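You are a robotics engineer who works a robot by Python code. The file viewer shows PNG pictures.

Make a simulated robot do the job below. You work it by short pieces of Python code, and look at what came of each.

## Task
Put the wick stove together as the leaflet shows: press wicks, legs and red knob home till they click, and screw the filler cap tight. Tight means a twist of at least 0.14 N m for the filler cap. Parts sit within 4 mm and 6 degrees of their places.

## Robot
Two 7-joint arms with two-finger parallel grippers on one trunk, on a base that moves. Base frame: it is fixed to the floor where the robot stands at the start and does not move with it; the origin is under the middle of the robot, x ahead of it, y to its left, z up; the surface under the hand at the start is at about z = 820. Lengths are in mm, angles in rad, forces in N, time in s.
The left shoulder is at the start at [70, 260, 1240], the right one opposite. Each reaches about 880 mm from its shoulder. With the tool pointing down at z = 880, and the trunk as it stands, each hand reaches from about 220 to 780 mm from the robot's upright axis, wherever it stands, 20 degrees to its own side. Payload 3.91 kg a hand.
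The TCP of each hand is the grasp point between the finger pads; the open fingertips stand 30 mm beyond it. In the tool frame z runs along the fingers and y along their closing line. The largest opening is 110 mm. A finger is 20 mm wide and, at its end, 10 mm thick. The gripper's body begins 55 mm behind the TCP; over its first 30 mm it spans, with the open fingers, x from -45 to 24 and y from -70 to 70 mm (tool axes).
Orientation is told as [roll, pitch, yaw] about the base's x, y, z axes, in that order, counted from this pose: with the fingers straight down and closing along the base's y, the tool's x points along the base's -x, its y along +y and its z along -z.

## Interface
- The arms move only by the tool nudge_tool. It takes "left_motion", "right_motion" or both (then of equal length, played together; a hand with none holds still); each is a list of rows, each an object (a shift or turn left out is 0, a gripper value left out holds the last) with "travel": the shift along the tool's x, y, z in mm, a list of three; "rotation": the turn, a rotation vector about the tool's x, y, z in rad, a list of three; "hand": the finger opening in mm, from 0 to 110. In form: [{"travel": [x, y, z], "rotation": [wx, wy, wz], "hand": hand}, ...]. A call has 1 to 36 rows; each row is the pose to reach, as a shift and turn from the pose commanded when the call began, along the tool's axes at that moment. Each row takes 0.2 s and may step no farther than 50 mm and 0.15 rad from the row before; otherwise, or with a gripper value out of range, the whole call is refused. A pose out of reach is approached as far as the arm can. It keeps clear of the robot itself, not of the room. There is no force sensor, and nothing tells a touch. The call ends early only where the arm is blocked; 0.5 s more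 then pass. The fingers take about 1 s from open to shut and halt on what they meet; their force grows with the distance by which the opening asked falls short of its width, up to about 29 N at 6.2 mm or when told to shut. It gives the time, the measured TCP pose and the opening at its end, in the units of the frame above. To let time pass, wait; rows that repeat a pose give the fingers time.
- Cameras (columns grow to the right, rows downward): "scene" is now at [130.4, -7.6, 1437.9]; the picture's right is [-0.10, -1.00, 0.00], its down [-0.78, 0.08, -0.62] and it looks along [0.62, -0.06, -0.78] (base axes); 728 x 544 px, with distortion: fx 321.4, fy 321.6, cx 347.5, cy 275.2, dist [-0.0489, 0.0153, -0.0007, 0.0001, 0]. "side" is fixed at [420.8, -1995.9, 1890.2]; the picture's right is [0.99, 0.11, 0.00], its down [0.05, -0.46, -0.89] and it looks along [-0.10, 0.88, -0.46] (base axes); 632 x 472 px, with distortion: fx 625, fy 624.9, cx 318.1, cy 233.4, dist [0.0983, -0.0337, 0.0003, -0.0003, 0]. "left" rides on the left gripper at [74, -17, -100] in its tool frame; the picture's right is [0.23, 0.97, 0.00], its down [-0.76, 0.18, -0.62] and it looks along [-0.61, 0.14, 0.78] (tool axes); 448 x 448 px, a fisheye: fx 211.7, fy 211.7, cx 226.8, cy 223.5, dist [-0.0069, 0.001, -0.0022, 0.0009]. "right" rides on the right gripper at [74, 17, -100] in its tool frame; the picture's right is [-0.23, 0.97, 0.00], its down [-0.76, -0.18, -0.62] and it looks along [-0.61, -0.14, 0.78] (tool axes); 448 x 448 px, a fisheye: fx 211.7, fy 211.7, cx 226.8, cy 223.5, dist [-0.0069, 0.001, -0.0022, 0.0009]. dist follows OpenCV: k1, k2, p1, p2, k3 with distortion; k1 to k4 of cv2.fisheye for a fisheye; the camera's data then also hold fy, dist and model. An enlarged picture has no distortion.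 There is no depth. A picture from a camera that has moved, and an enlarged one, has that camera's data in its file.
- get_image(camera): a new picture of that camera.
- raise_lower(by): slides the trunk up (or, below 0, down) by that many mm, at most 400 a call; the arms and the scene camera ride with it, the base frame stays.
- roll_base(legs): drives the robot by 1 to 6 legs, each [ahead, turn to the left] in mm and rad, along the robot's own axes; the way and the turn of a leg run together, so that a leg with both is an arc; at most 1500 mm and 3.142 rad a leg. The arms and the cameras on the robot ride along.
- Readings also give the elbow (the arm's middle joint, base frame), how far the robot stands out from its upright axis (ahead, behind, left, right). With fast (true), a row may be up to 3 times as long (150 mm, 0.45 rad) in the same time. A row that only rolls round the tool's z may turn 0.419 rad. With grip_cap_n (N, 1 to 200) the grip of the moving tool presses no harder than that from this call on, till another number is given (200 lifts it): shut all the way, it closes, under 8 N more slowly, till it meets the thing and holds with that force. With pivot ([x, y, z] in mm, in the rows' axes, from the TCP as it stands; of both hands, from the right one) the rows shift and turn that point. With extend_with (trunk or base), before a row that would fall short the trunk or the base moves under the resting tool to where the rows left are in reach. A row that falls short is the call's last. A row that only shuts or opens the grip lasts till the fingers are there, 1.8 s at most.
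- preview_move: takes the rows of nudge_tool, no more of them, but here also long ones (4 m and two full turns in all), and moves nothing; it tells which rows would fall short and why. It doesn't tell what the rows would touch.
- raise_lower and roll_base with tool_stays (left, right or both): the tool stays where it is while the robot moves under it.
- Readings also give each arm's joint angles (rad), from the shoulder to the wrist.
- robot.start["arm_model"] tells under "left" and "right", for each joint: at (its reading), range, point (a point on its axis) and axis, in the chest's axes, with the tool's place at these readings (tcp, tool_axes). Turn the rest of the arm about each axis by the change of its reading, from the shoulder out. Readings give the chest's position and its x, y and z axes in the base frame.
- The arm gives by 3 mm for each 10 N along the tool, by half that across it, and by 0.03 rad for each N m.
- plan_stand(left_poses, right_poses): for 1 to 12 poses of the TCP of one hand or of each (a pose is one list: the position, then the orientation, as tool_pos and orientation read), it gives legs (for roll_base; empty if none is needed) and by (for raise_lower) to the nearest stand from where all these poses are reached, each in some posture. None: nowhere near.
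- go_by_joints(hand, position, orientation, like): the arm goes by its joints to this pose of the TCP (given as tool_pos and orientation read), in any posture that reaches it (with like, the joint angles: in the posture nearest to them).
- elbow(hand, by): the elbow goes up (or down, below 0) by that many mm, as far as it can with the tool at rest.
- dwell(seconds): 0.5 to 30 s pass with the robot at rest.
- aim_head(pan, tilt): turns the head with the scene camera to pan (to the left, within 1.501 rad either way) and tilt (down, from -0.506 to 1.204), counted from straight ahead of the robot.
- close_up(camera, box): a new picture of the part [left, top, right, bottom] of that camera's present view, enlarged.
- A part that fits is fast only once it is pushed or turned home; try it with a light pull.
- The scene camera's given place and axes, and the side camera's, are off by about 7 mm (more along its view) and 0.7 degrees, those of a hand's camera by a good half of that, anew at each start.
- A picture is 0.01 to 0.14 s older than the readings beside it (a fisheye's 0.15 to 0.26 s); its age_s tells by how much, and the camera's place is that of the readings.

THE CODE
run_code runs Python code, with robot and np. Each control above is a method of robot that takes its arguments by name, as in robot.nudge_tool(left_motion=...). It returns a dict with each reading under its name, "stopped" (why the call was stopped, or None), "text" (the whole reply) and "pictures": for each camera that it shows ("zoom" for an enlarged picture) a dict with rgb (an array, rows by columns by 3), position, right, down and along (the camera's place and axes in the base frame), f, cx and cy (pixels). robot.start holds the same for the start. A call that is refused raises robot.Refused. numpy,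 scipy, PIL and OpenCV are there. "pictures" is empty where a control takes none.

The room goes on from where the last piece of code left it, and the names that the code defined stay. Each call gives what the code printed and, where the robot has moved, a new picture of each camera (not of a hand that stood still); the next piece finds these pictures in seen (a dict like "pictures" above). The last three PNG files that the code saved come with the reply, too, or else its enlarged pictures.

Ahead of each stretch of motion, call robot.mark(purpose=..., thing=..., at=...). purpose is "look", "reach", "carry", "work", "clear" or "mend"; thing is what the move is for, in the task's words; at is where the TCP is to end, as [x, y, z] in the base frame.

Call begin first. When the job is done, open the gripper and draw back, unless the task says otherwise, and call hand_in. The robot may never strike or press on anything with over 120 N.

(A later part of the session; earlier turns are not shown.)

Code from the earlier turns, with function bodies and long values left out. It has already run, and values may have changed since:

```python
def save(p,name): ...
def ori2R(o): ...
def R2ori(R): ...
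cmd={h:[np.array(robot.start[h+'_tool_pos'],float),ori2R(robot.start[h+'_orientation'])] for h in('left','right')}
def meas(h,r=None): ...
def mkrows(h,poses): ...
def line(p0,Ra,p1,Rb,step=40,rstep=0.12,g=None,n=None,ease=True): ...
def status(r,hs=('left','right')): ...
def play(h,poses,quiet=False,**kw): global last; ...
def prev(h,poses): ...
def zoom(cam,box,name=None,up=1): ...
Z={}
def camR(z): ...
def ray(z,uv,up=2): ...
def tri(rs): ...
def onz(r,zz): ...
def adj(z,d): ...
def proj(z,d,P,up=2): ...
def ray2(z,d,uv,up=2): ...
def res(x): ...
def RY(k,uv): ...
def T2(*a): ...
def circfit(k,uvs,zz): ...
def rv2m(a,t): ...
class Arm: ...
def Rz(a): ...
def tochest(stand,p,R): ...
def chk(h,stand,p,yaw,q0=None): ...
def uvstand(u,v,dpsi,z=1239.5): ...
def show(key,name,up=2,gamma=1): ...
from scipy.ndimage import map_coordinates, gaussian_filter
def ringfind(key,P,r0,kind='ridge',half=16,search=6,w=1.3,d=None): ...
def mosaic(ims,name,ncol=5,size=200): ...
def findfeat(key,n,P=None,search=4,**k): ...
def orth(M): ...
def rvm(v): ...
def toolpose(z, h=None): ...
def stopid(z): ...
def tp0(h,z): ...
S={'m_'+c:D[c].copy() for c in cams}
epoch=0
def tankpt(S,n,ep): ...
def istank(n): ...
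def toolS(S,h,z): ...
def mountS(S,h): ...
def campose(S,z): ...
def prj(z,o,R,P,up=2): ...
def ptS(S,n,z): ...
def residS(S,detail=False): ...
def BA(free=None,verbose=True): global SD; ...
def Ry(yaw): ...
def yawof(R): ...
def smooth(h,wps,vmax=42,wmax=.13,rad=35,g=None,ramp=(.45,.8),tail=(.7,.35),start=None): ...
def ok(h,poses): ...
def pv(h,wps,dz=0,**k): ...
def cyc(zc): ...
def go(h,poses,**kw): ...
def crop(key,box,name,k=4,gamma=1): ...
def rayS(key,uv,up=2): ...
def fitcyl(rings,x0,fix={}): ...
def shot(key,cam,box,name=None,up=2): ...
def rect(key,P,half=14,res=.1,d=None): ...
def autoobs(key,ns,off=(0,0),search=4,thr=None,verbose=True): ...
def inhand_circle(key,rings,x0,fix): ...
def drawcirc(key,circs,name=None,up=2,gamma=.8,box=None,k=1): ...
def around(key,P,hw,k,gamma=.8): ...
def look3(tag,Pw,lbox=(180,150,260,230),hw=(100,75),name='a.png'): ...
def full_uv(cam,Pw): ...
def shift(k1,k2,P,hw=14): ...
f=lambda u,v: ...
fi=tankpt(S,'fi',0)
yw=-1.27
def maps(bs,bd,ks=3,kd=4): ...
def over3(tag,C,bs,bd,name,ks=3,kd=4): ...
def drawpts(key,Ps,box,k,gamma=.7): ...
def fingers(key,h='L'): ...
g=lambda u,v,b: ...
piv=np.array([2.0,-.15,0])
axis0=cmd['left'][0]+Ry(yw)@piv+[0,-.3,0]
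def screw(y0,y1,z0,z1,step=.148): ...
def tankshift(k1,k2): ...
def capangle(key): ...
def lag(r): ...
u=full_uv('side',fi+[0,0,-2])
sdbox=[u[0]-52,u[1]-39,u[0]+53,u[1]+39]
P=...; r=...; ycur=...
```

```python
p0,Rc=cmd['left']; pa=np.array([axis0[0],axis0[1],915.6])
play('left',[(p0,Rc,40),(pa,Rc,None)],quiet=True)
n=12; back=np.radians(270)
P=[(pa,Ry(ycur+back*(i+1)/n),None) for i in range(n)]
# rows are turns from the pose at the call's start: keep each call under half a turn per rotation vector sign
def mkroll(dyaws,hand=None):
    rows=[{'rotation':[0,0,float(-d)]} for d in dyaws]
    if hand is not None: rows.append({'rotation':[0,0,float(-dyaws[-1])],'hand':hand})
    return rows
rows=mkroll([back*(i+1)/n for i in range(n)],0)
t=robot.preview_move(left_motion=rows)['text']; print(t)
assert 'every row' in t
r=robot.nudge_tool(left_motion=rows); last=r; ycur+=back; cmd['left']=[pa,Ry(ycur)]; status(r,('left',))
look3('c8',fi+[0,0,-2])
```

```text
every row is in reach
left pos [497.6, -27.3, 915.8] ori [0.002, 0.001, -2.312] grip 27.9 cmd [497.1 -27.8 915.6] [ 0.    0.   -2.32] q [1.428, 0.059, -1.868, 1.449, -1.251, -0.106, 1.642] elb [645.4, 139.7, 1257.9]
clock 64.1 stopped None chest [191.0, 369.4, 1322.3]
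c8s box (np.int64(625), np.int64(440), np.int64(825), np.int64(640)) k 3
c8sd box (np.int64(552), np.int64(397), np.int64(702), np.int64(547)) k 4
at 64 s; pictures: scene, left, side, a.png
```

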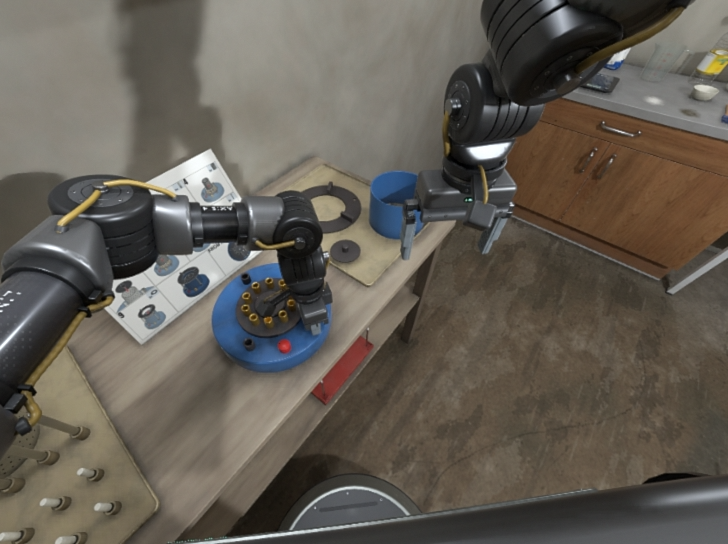

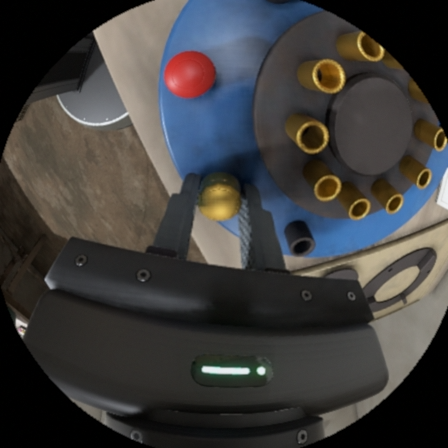

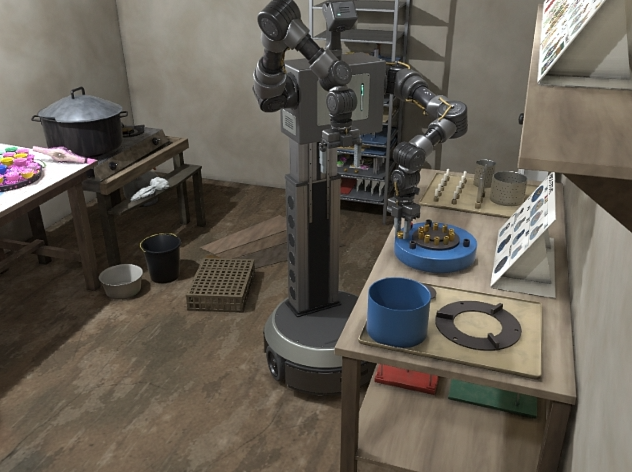

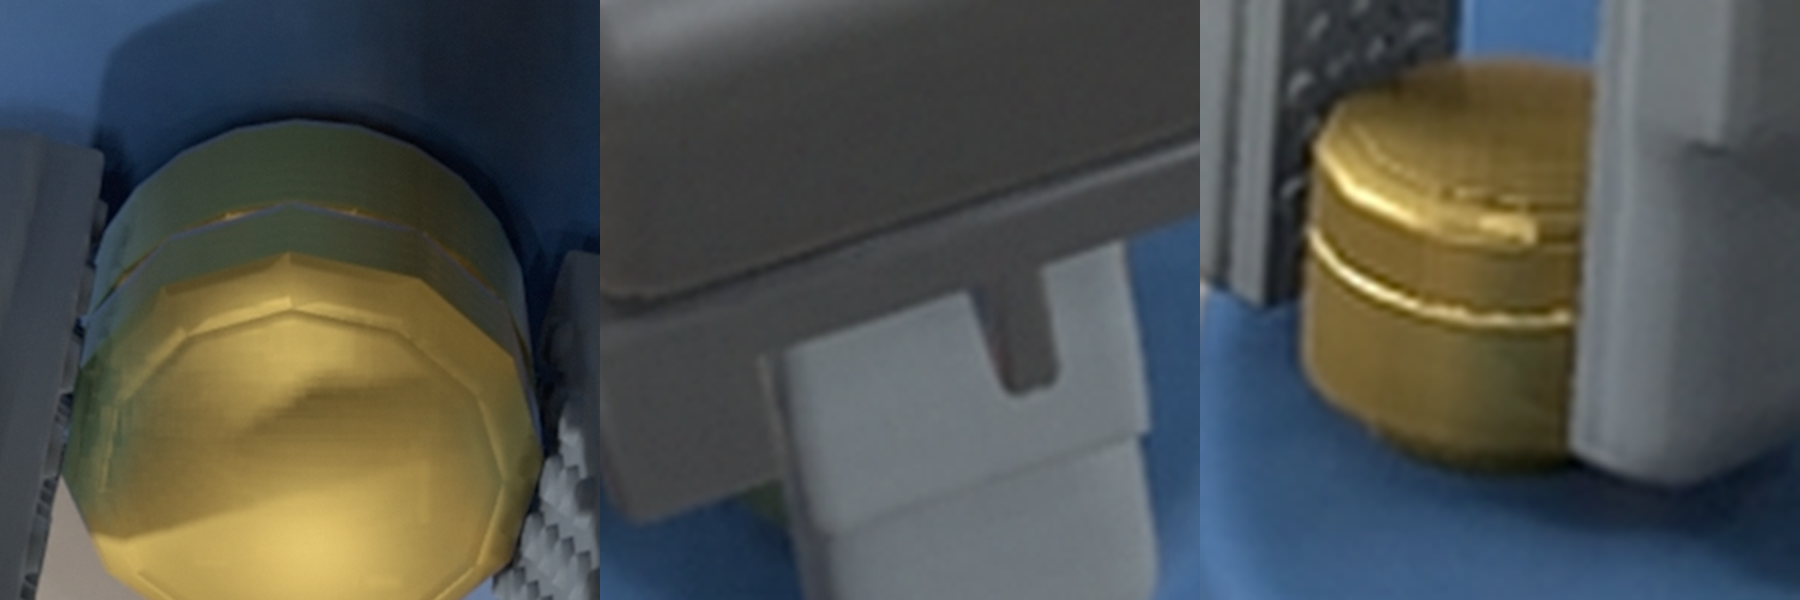

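```python
def capangle(key,cx=-.6):
    z=Z[key]; p,R=toolS(S,'left',z); c=p+R@np.array([cx,-.1,15.9]); im,g=rect(key,c,17,.05)
    Y=(im[...,0]-im[...,2])/(im.sum(2)+20); th=np.radians(np.arange(-55,55.1,.5)); rr=np.arange(12.5,16.5,.03); rad=[]
    for t in th:
        d=R@np.array([-np.cos(t),np.sin(t),0]); v=map_coordinates(Y,[(rr*d[1]+17)/.05,(rr*d[0]+17)/.05],order=1); v=gaussian_filter(v,2)
        rad.append(rr[np.argmin(np.gradient(v))])
    rad=np.array(rad); A=np.c_[np.ones_like(th),np.cos(th),np.sin(th),np.cos(12*th),np.sin(12*th)]; s=np.linalg.lstsq(A,rad,rcond=None)[0]
    return round(float(np.degrees(np.arctan2(s[4],s[3])/12)),2),round(float(np.hypot(s[3],s[4])),2),round(float(s[0]+s[1]),2)
ca0=capangle('c8'); print(ca0,lag(last))
piv=np.array([-.3,0,0]); axis0=cmd['left'][0]+Ry(ycur)@piv; zc=915.0
for i in range(10):
    P=screw(ycur,ycur-.42,zc,zc-.12); ycur-=.42; zc-=.12
    r=go('left',P,quiet=True)
    shot('c9_%d'%i,'left',(180,150,260,230)); shot('c9sd_%d'%i,'side',sdbox)
    ts=tankshift('c4sd','c9sd_%d'%i); ca=capangle('c9_%d'%i); print(i,r['left_tool_pos'],r['left_grip_width'],r['left_joint angles'][6],lag(r),ts,ca)
    if np.abs(ts).max()>.6 or abs((ca[0]-ca0[0]+15)%30-15)>2.5 or r['left_grip_width']>28.3: break
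look3('c9',fi+[0,0,-2])
```

```text
(14.87, 0.22, 14.81) 0.0056
0 [497.7, -27.4, 915.7] 27.9 1.241 0.0026 [array([0.01, 0.01]), array([-0.02,  0.  ]), array([-0.05, -0.01])] (-14.74, 0.21, 14.72)
1 [497.7, -27.5, 915.6] 27.9 0.864 0.0074 [array([-0.02, -0.03]), array([-0.01,  0.  ]), array([-0.02, -0.01])] (14.46, 0.31, 14.88)
2 [497.6, -27.8, 915.5] 27.9 0.466 0.0034 [array([-0.01, -0.01]), array([-0.01, -0.  ]), array([-0.03, -0.01])] (-10.84, 0.14, 14.74)
c9s box (np.int64(625), np.int64(439), np.int64(825), np.int64(639)) k 3
c9sd box (np.int64(552), np.int64(397), np.int64(702), np.int64(547)) k 4
at 67 s; pictures: scene, left, side, a.png
```

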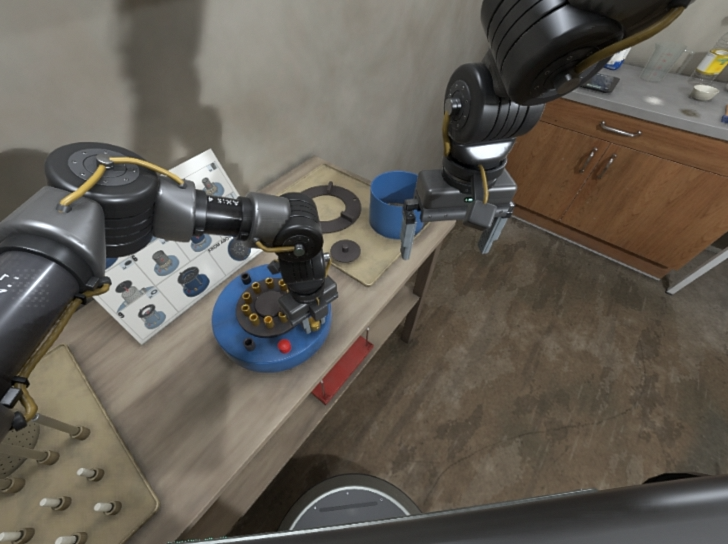

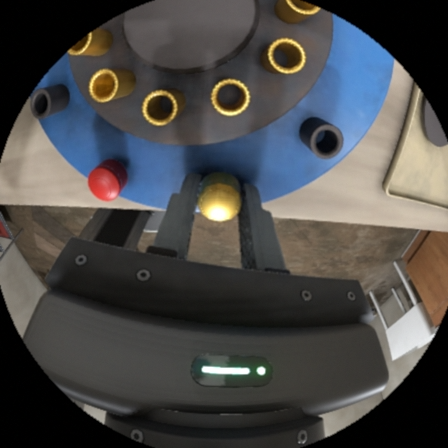

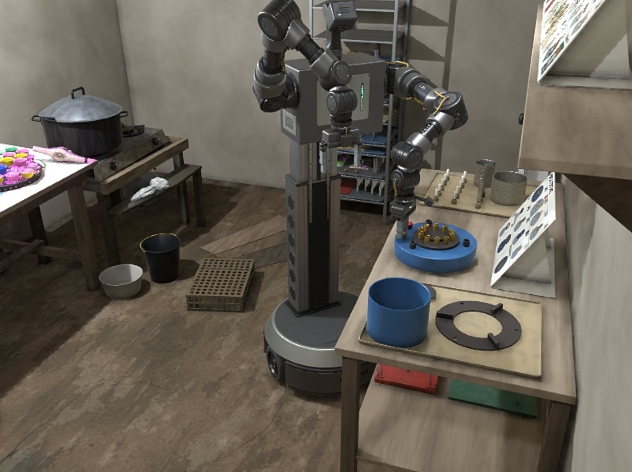

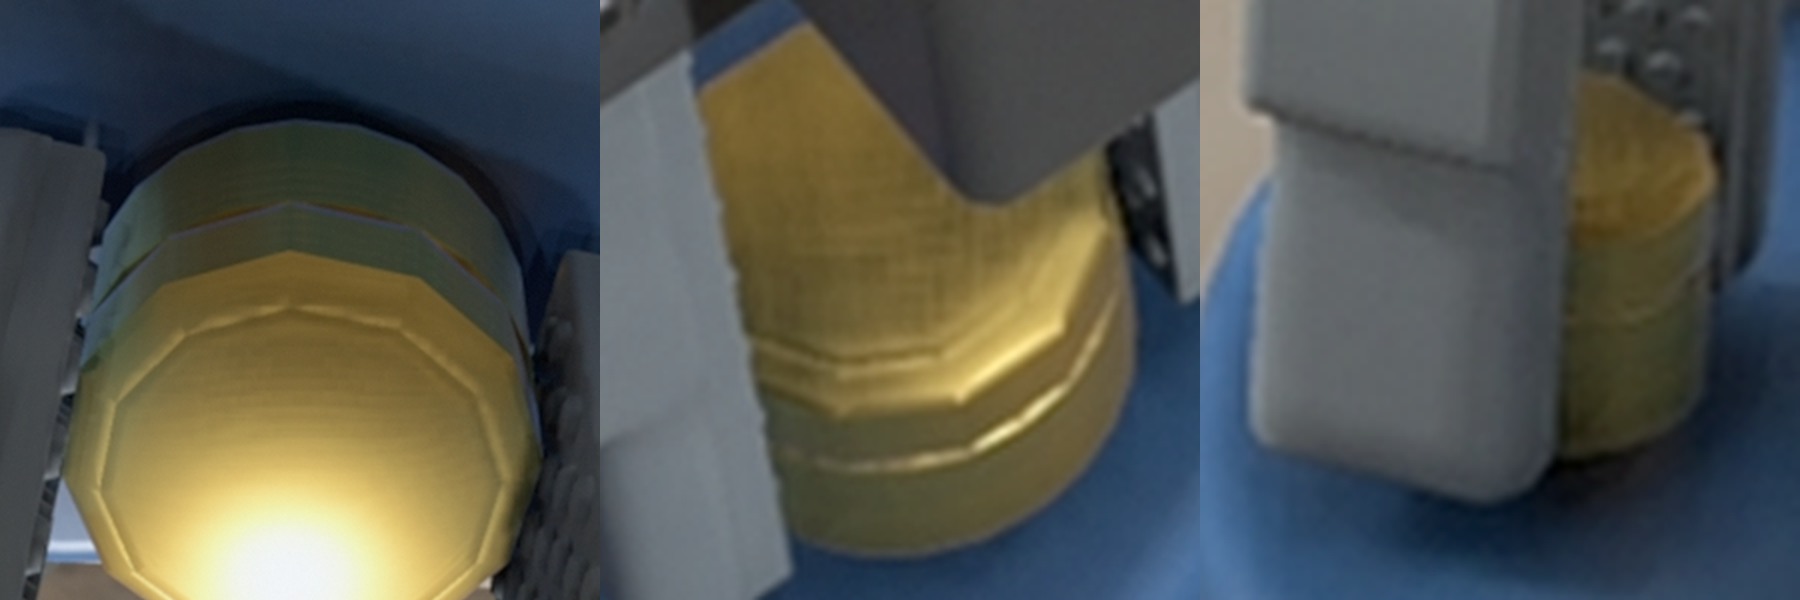

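```python
def capangle(key,cx=-.6):
    z=Z[key]; p,R=toolS(S,'left',z); c=p+R@np.array([cx,-.1,15.9]); im,g=rect(key,c,17,.05)
    L=np.log(gaussian_filter(im,(2,2,0))+15); th=np.radians(np.arange(-60,60.1,.5)); rr=np.arange(13,16,.03); G=[]
    for t in th:
        d=R@np.array([-np.cos(t),np.sin(t),0]); v=np.stack([map_coordinates(L[...,j],[(rr*d[1]+17)/.05,(rr*d[0]+17)/.05],order=1) for j in range(3)],1)
        gg=np.linalg.norm(np.gradient(v,axis=0),axis=1); G.append(gg/gg.max())
    G=np.array(G); best=(-1,)
    def sc(x):
        a,r0,ex,ey=x; ph=(th-a+np.pi/12)%(np.pi/6)-np.pi/12; rad=r0*np.cos(np.pi/12)/np.cos(np.pi/12-np.abs(ph))+ex*(np.cos(th)-1)+ey*np.sin(th)
        return map_coordinates(G,[np.arange(len(th)),(rad-13)/.03],order=1,mode='nearest').mean()
    from scipy.optimize import minimize
    for a in np.radians(np.arange(0,30,3)):
        for r0 in (14.7,15.0,15.3):
            s=minimize(lambda x:-sc([x[0]/3,*x[1:]]),[a*3,r0,0.,0.],method='Nelder-Mead',options=dict(initial_simplex=np.array([a*3,r0,0,0])+np.vstack([np.zeros(4),np.eye(4)*.15]),maxfev=150))
            if -s.fun>best[0]: best=(-s.fun,np.degrees(s.x[0]/3)%30,s.x[1])
    return round(float(best[1]),2),round(float(best[0]),2),round(float(best[2]),2)
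print([capangle(k) for k in('c8','c9_0','c9_1','c9_2')]); ca0=capangle('c8')
assert abs(capangle('c9_2')[0]-ca0[0])<2
for i in range(3,10):
    P=screw(ycur,ycur-.42,zc,zc-.12); ycur-=.42; zc-=.12
    r=go('left',P,quiet=True)
    shot('c9_%d'%i,'left',(180,150,260,230)); shot('c9sd_%d'%i,'side',sdbox)
    ts=tankshift('c4sd','c9sd_%d'%i); ca=capangle('c9_%d'%i); print(i,r['left_tool_pos'],r['left_grip_width'],r['left_joint angles'][6],lag(r),ts,ca)
    if np.abs(ts).max()>.6 or abs((ca[0]-ca0[0]+15)%30-15)>2.5 or r['left_grip_width']>28.3: break
look3('c10',fi+[0,0,-2])
```

```text
[(15.66, 0.94, 15.04), (15.66, 0.93, 15.08), (15.24, 0.95, 15.18), (15.18, 0.93, 15.21)]
3 [497.5, -27.8, 915.4] 27.9 0.091 0.0024 [array([0.01, 0.01]), array([-0.  , -0.01]), array([-0.05, -0.  ])] (14.75, 0.94, 15.11)
4 [496.7, -27.8, 916.3] 27.9 -0.302 0.0014 [array([-0.06, -0.02]), array([-0., -0.]), array([-0.05, -0.02])] (13.38, 0.97, 15.08)
5 [496.6, -27.7, 916.2] 27.9 -0.702 0.0004 [array([-0.12, -0.05]), array([-0.12, -0.  ]), array([-0.07, -0.  ])] (14.19, 0.95, 14.85)
6 [496.4, -27.7, 916.1] 27.9 -1.11 0.0054 [array([-0.04, -0.02]), array([-0.11,  0.01]), array([-0.08, -0.01])] (14.73, 0.98, 14.85)
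7 [496.3, -27.6, 916.0] 27.9 -1.546 0.0064 [array([0.05, 0.01]), array([-0.02, -0.01]), array([-0.05, -0.  ])] (15.9, 0.98, 15.23)
8 [496.3, -27.5, 915.9] 27.9 -1.957 0.0004 [array([0.01, 0.01]), array([-0.02, -0.01]), array([-0.06, -0.02])] (14.9, 0.97, 15.27)
9 [496.2, -27.4, 915.8] 27.9 -2.365 0.0064 [array([-0.03, -0.  ]), array([-0.03, -0.01]), array([-0.04, -0.01])] (14.91, 0.96, 15.31)
c10s box (np.int64(624), np.int64(440), np.int64(824), np.int64(640)) k 3
c10sd box (np.int64(552), np.int64(397), np.int64(702), np.int64(547)) k 4
at 74 s; pictures: scene, left, side, a.png
```

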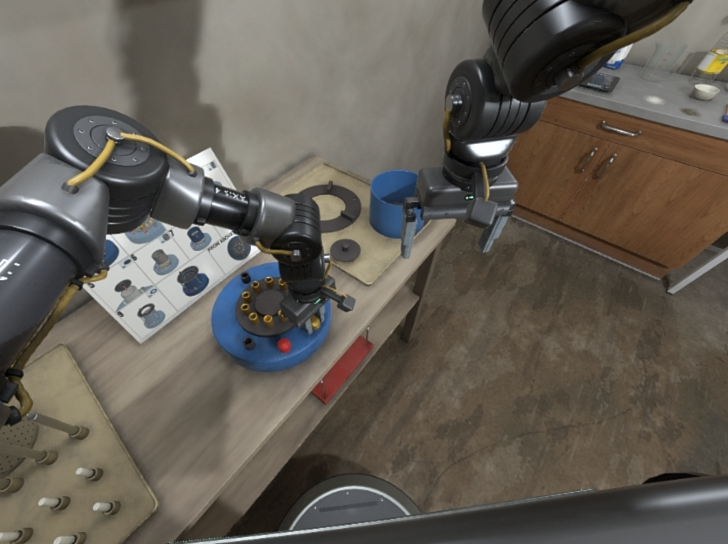

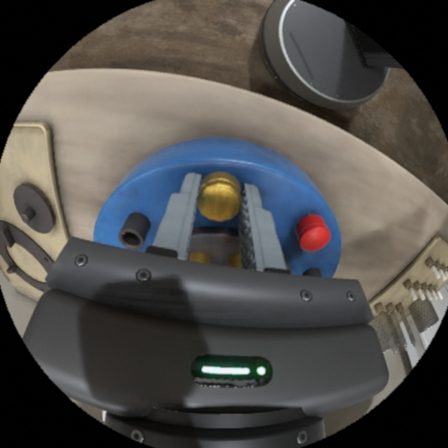

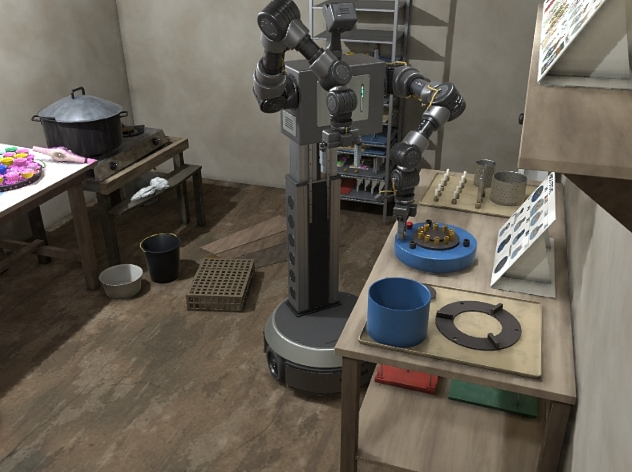

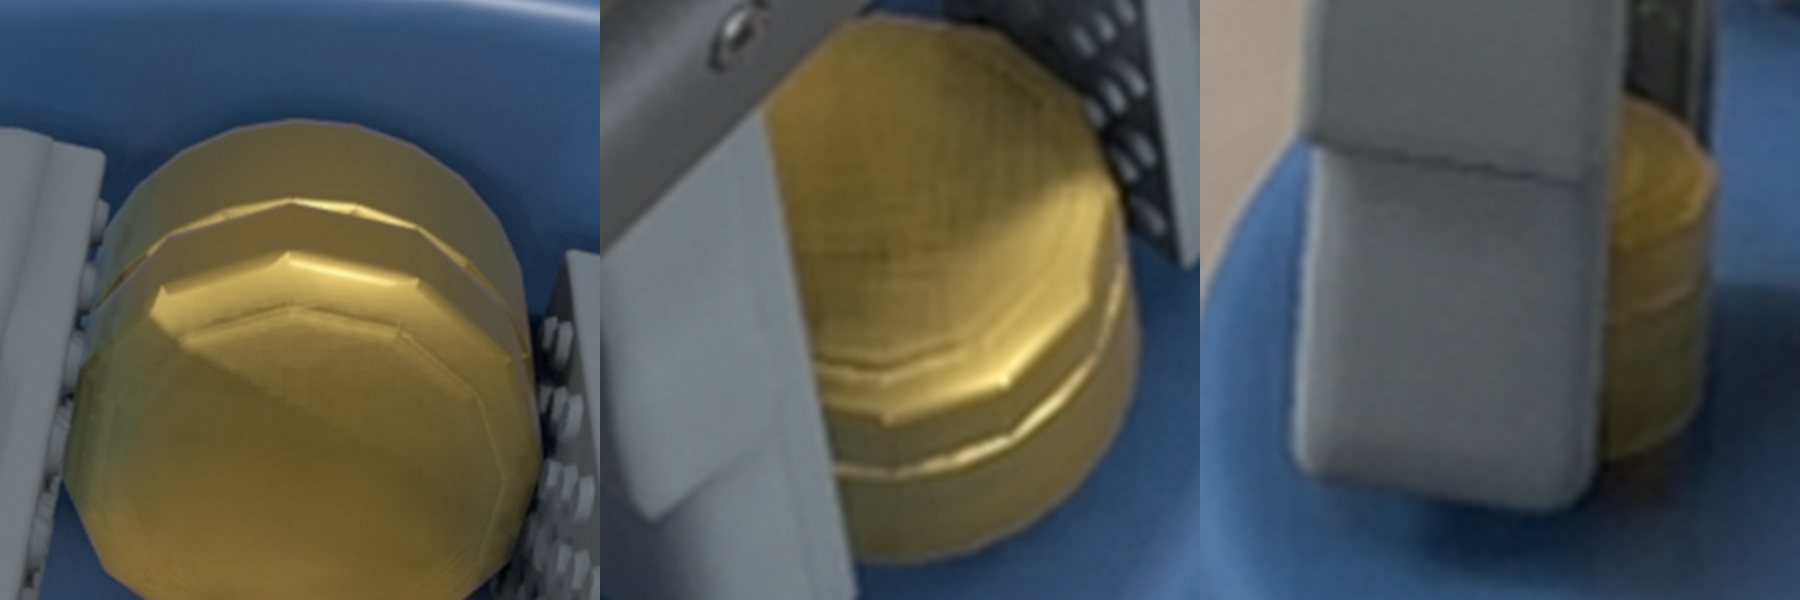

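```python
def step(d,tag):
    global ycur,zc
    P=screw(ycur,ycur-d,zc,zc-.27*d); ycur-=d; zc-=.27*d
    r=go('left',P,quiet=True)
    shot(tag,'left',(180,150,260,230)); shot(tag+'sd','side',sdbox)
    ts=tankshift('c4sd',tag+'sd'); ca=capangle(tag); print(tag,r['left_tool_pos'],r['left_grip_width'],r['left_joint angles'][6],lag(r),ts,ca)
    return np.abs(ts).max()>.6 or abs((ca[0]-15+15)%30-15)>2.5 or r['left_grip_width']>28.3
tight=step(.44,'c11')
look3('c11',fi+[0,0,-2])
```

```text
c11 [496.6, -25.9, 914.2] 27.9 -2.77 0.0014 [array([-0.  ,  0.02]), array([-0.01, -0.01]), array([-0.06, -0.  ])] (15.08, 0.96, 15.29)
c11s box (np.int64(624), np.int64(439), np.int64(824), np.int64(639)) k 3
c11sd box (np.int64(552), np.int64(397), np.int64(702), np.int64(547)) k 4
at 75 s; pictures: scene, left, side, a.png
```

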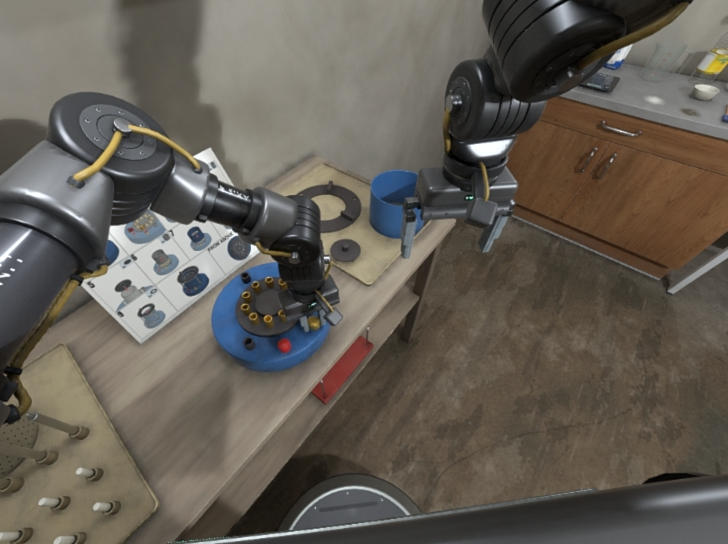

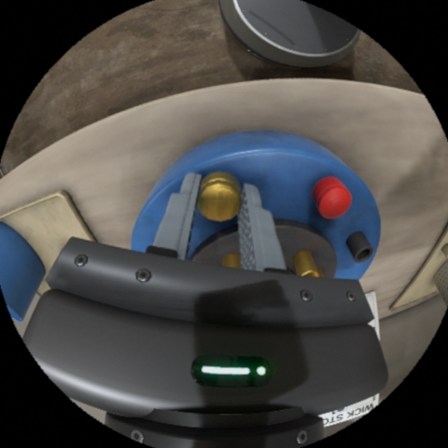

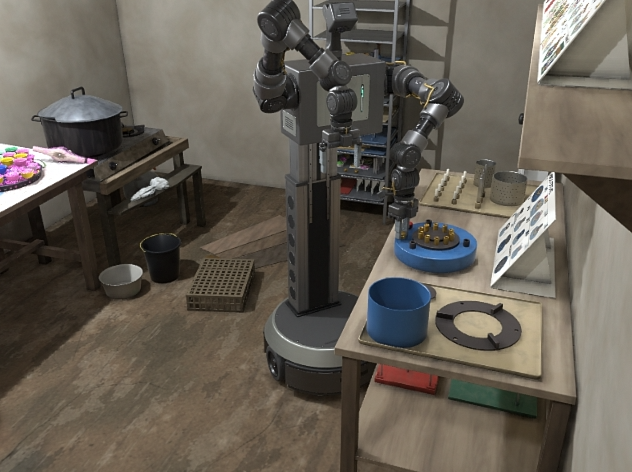

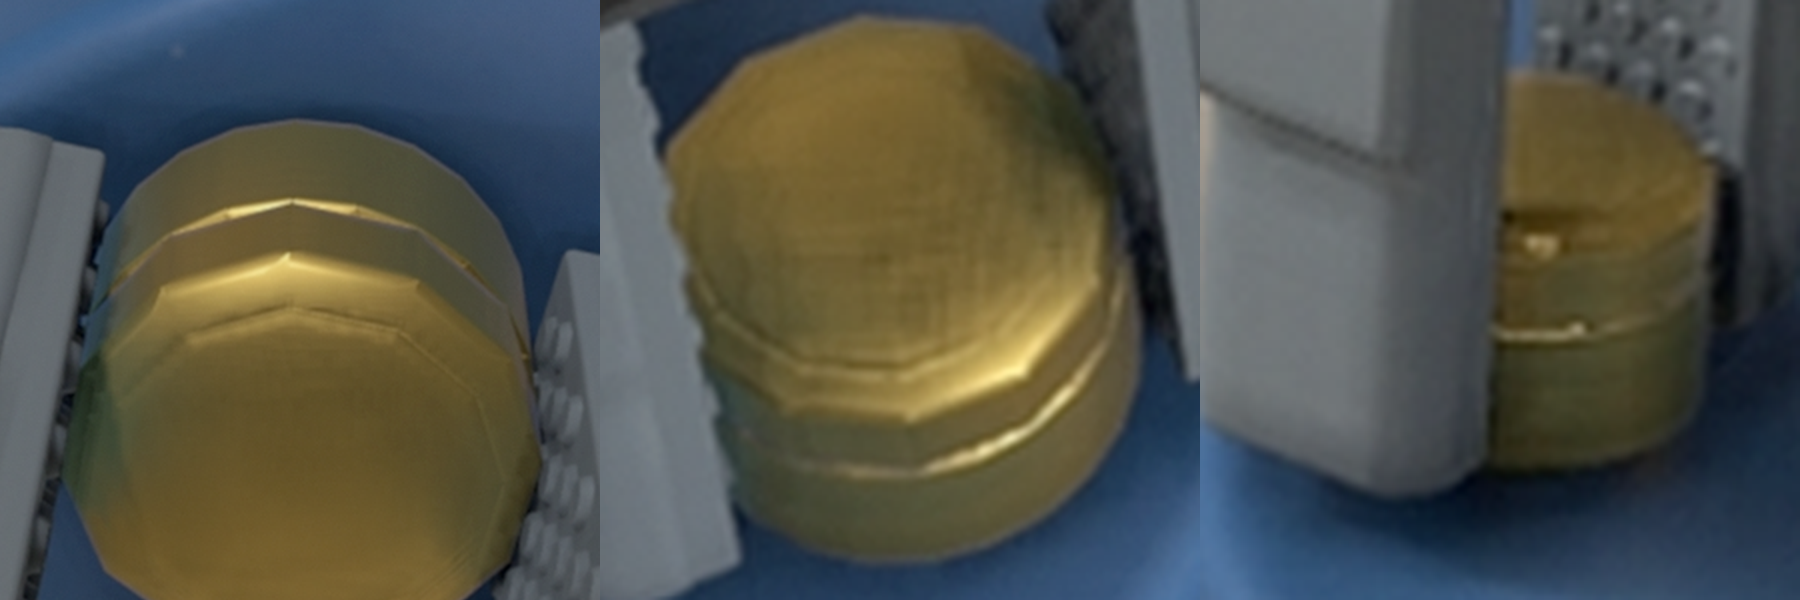

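```python
def regrip(deg):
    global ycur
    p0,Rc=cmd['left']; back=np.radians(deg); n=int(np.ceil(back/.41))
    rows=[{'hand':40}]+mkroll([back*(i+1)/n for i in range(n)],0)
    t=robot.preview_move(left_motion=rows)['text']; assert 'every row' in t,t
    r=robot.nudge_tool(left_motion=rows); ycur+=back; cmd['left']=[p0,Ry(ycur)]; globals()['last']=r; status(r,('left',))
regrip(240)
piv=np.array([0.,0,0]); axis0=cmd['left'][0].copy()
for i in range(9):
    if step(.44,'c12_%d'%i): print('resists'); break
look3('c12',fi+[0,0,-2])
```

```text
left pos [495.0, -27.6, 914.2] ori [0.0, 0.0, -2.764] grip 28.1 cmd [496.7 -27.9 913.7] [ 0.    0.   -2.77] q [1.433, 0.054, -1.878, 1.445, -1.241, -0.098, 1.196] elb [645.6, 135.9, 1257.2]
clock 79.4 stopped None chest [191.8, 367.6, 1320.8]
c12_0 [495.0, -27.2, 914.1] 28.1 0.775 -0.0004 [array([-0.11, -0.05]), array([-0.06, -0.01]), array([-0.05, -0.01])] (14.86, 0.94, 14.24)
c12_1 [495.8, -25.9, 913.0] 28.1 0.377 0.0036 [array([-0.11, -0.03]), array([-0.06, -0.01]), array([-0.06, -0.03])] (15.22, 0.97, 14.25)
c12_2 [496.1, -25.6, 912.9] 28.1 -0.033 0.0026 [array([-0.08, -0.03]), array([-0.02, -0.  ]), array([-0.07, -0.01])] (15.15, 0.92, 14.18)
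c12_3 [496.1, -27.1, 912.7] 28.1 -0.429 -0.0004 [array([-0.29, -0.1 ]), array([-0.03, -0.  ]), array([-0.06, -0.  ])] (15.09, 0.97, 14.29)
c12_4 [496.6, -27.1, 912.6] 28.1 -0.826 0.0026 [array([-0.17, -0.05]), array([-0.25, -0.01]), array([-0.07, -0.01])] (15.68, 0.96, 13.92)
c12_5 [497.1, -26.7, 913.9] 28.1 -1.276 0.0036 [array([-0.07, -0.03]), array([-0.1 , -0.01]), array([-0.08, -0.01])] (15.36, 0.96, 14.04)
c12_6 [497.2, -27.2, 913.8] 28.1 -1.712 0.0016 [array([-0.05, -0.  ]), array([-0.03, -0.02]), array([-0.06, -0.01])] (15.36, 0.99, 14.52)
c12_7 [498.1, -27.3, 912.8] 28.1 -2.136 -0.0004 [array([-0.08, -0.04]), array([-0.07, -0.01]), array([-0.07, -0.02])] (15.55, 0.99, 14.49)
c12_8 [497.9, -27.6, 912.7] 28.1 -2.562 0.0036 [array([-0.09,  0.  ]), array([-0.06, -0.01]), array([-0.09, -0.02])] (15.61, 0.99, 14.64)
c12s box (np.int64(625), np.int64(439), np.int64(825), np.int64(639)) k 3
c12sd box (np.int64(552), np.int64(397), np.int64(702), np.int64(547)) k 4
at 89 s; pictures: scene, left, side, a.png
```

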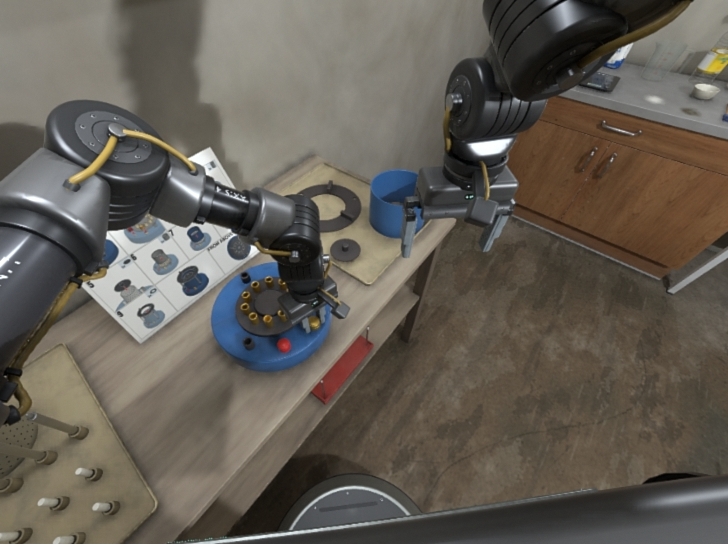

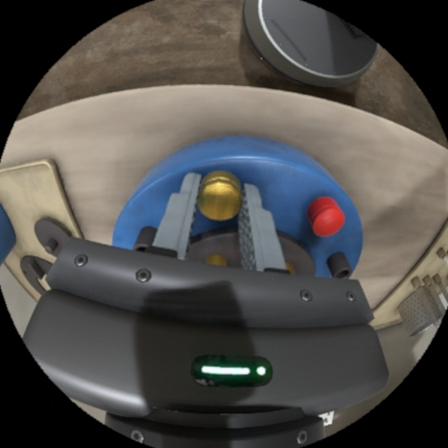

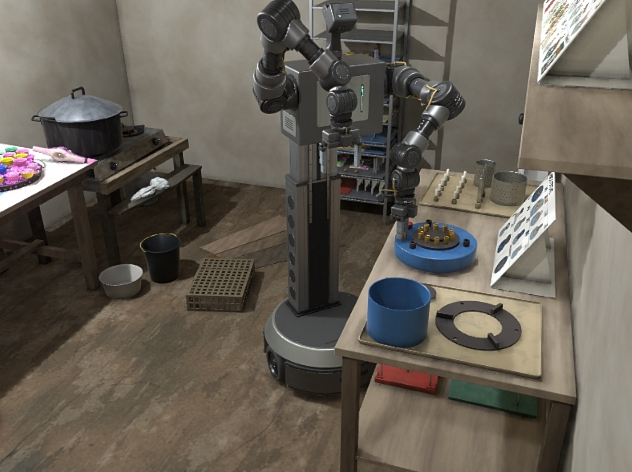

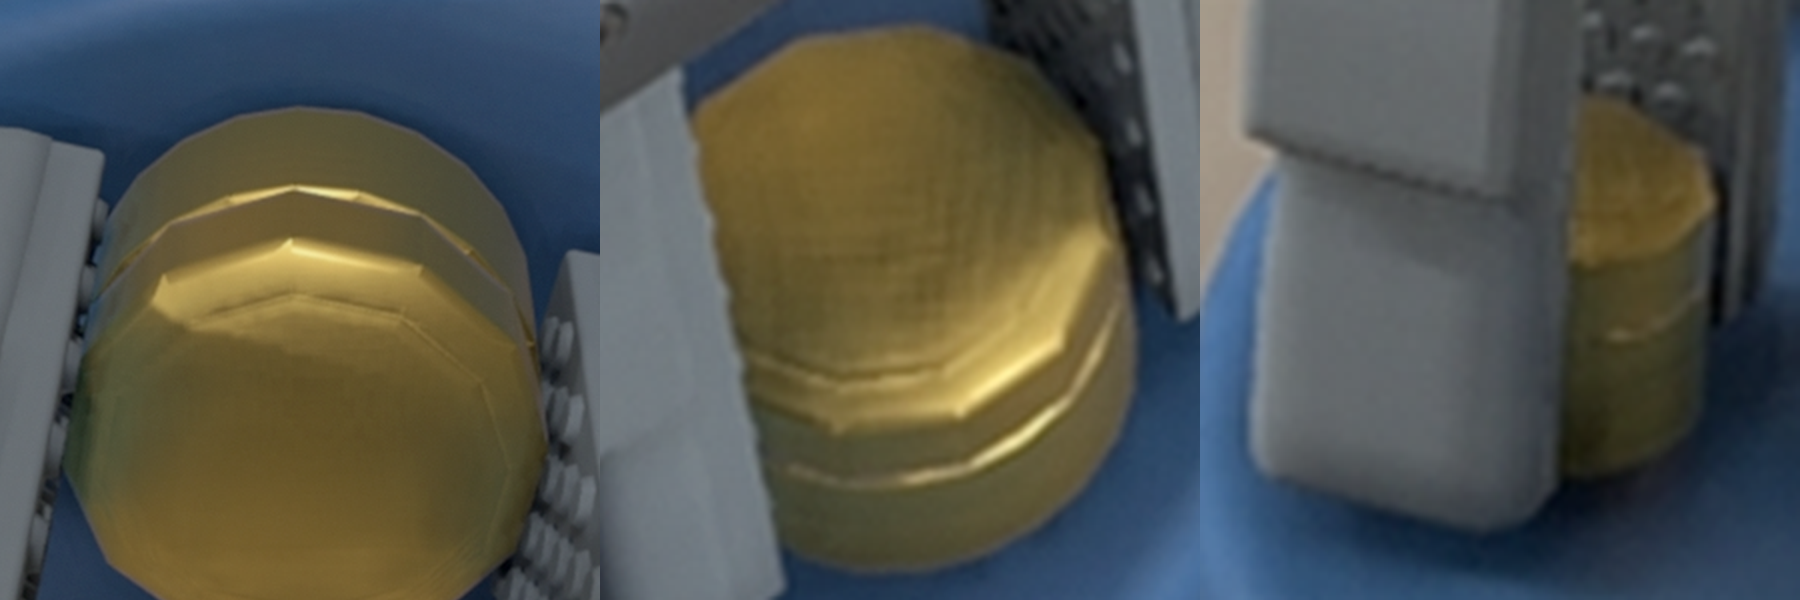

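```python
if not step(.3,'c13'):
    regrip(180)
    for i in range(7):
        if step(.44,'c14_%d'%i): print('resists'); break
look3('c14',fi+[0,0,-2])
```

```text
c13 [496.2, -28.8, 913.2] 28.1 -2.836 -0.0004 [array([-0.06,  0.01]), array([-0.05, -0.01]), array([-0.08, -0.01])] (15.71, 0.99, 14.66)
left pos [495.7, -26.5, 913.6] ori [-0.001, -0.002, 2.398] grip 28.1 cmd [496.7 -27.9 912.5] [0.  0.  2.4] q [1.426, 0.059, -1.862, 1.447, -1.253, -0.106, 0.07] elb [647.2, 138.4, 1254.7]
clock 93.8 stopped None chest [191.9, 368.4, 1319.0]
c14_0 [496.1, -26.3, 913.5] 28.1 -0.349 -0.002 [array([-0.12, -0.02]), array([-0.06, -0.01]), array([-0.07, -0.02])] (15.78, 0.97, 14.34)
c14_1 [495.3, -25.6, 913.2] 28.1 -0.761 -0.001 [array([-0.28, -0.08]), array([-0.17, -0.01]), array([-0.08, -0.01])] (15.09, 0.97, 14.39)
c14_2 [495.7, -25.7, 913.1] 28.1 -1.166 -0.001 [array([-0.19, -0.05]), array([-0.15,  0.02]), array([-0.08, -0.02])] (15.82, 0.98, 14.07)
c14_3 [498.3, -25.6, 912.5] 28.1 -1.566 -0.004 [array([-0.07, -0.02]), array([-0.08, -0.01]), array([-0.1 , -0.03])] (15.32, 0.96, 14.37)
c14_4 [498.5, -26.1, 912.4] 28.1 -1.967 0.0 [array([-0.09, -0.03]), array([-0.08, -0.01]), array([-0.09, -0.01])] (15.38, 0.99, 14.5)
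c14_5 [497.3, -27.8, 913.2] 28.1 -2.381 0.0 [array([-0.12, -0.04]), array([-0.08, -0.01]), array([-0.1 , -0.02])] (16.07, 0.99, 14.63)
c14_6 [497.1, -28.2, 913.1] 28.1 -2.78 -0.001 [array([-0.08,  0.01]), array([-0.1 , -0.01]), array([-0.09, -0.02])] (16.1, 0.99, 14.66)
c14s box (np.int64(625), np.int64(439), np.int64(825), np.int64(639)) k 3
c14sd box (np.int64(552), np.int64(397), np.int64(702), np.int64(547)) k 4
at 101 s; pictures: scene, left, side, a.png
```

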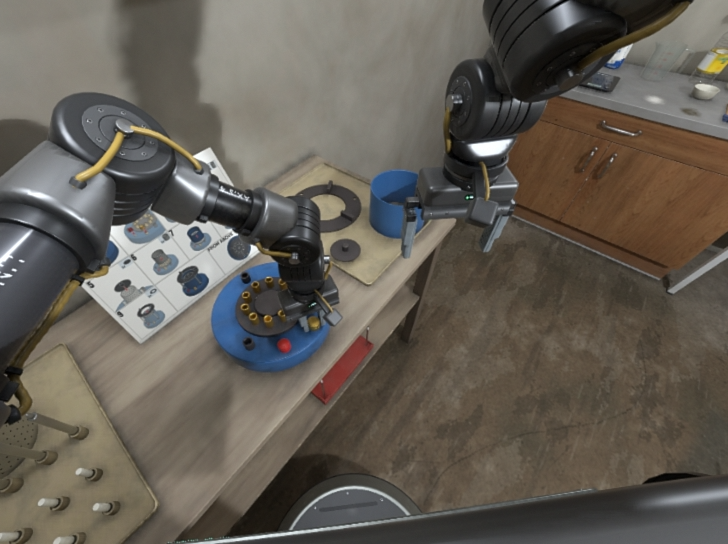

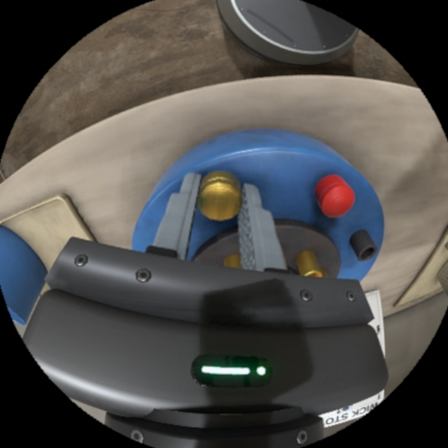

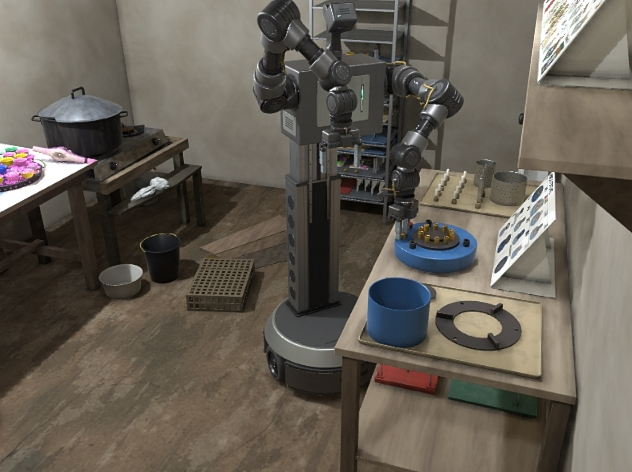

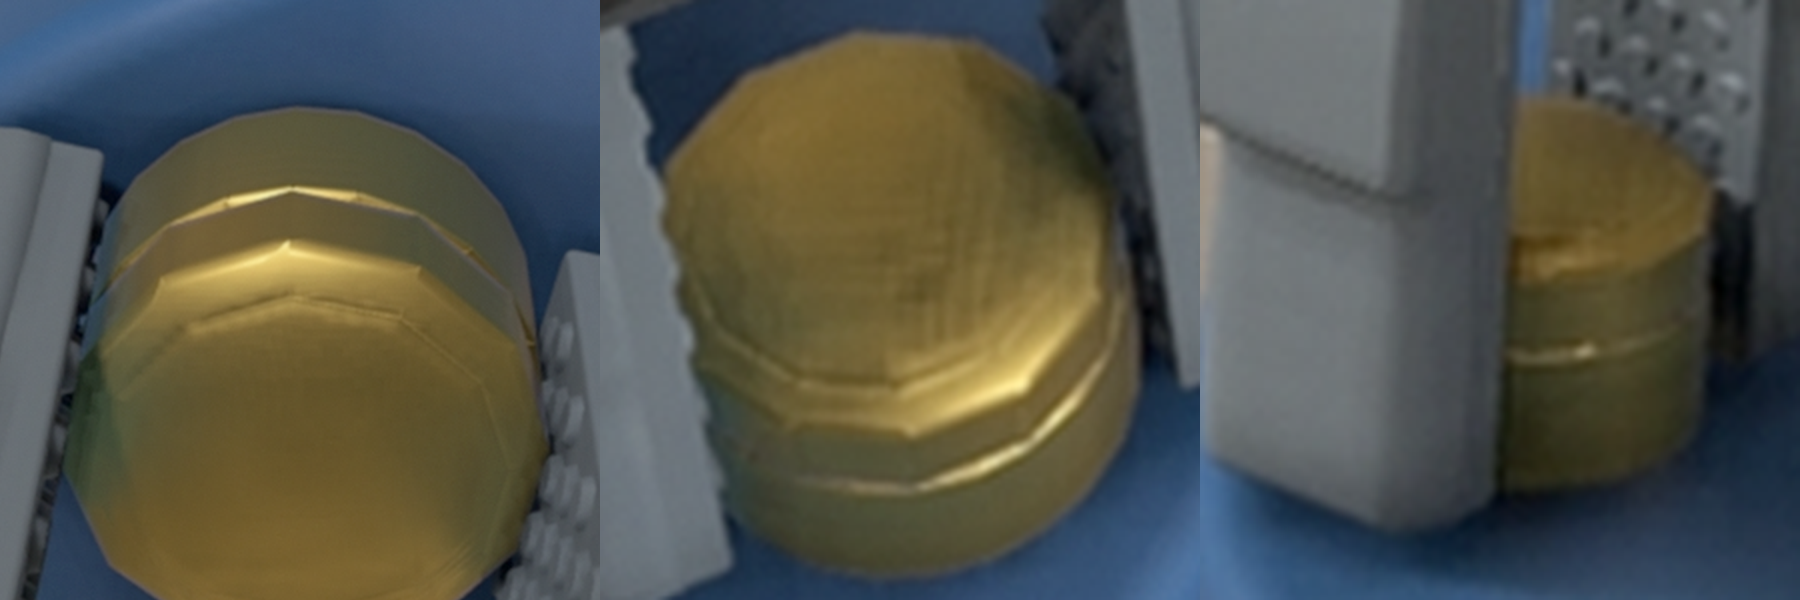

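```python
regrip(300)
for i in range(12):
    if step(.44,'c15_%d'%i): print('resists'); break
look3('c15',fi+[0,0,-2])
```

```text
left pos [496.7, -27.5, 912.1] ori [-0.002, -0.002, -1.724] grip 28.1 cmd [496.7 -27.9 911.7] [ 0.    0.   -1.73] q [1.419, 0.059, -1.864, 1.443, -1.251, -0.115, 2.224] elb [646.0, 137.7, 1256.6]
clock 105.8 stopped None chest [190.9, 368.9, 1321.8]
c15_0 [496.8, -27.5, 912.0] 27.9 1.803 0.0002 [array([-0.2 , -0.06]), array([-0.1 , -0.02]), array([-0.09, -0.03])] (15.06, 0.94, 15.26)
c15_1 [496.9, -27.7, 911.9] 27.9 1.417 0.0132 [array([-0.1 ,  0.01]), array([-0.1 , -0.03]), array([-0.09, -0.02])] (16.26, 0.89, 15.29)
c15_2 [495.3, -27.4, 913.1] 28.6 1.011 0.0072 [array([-0.1 , -0.05]), array([-0.08, -0.01]), array([-0.1 , -0.02])] (6.13, 0.79, 13.5)
resists
c15s box (np.int64(625), np.int64(439), np.int64(825), np.int64(639)) k 3
c15sd box (np.int64(552), np.int64(397), np.int64(702), np.int64(547)) k 4
at 109 s; pictures: scene, left, side, a.png
```

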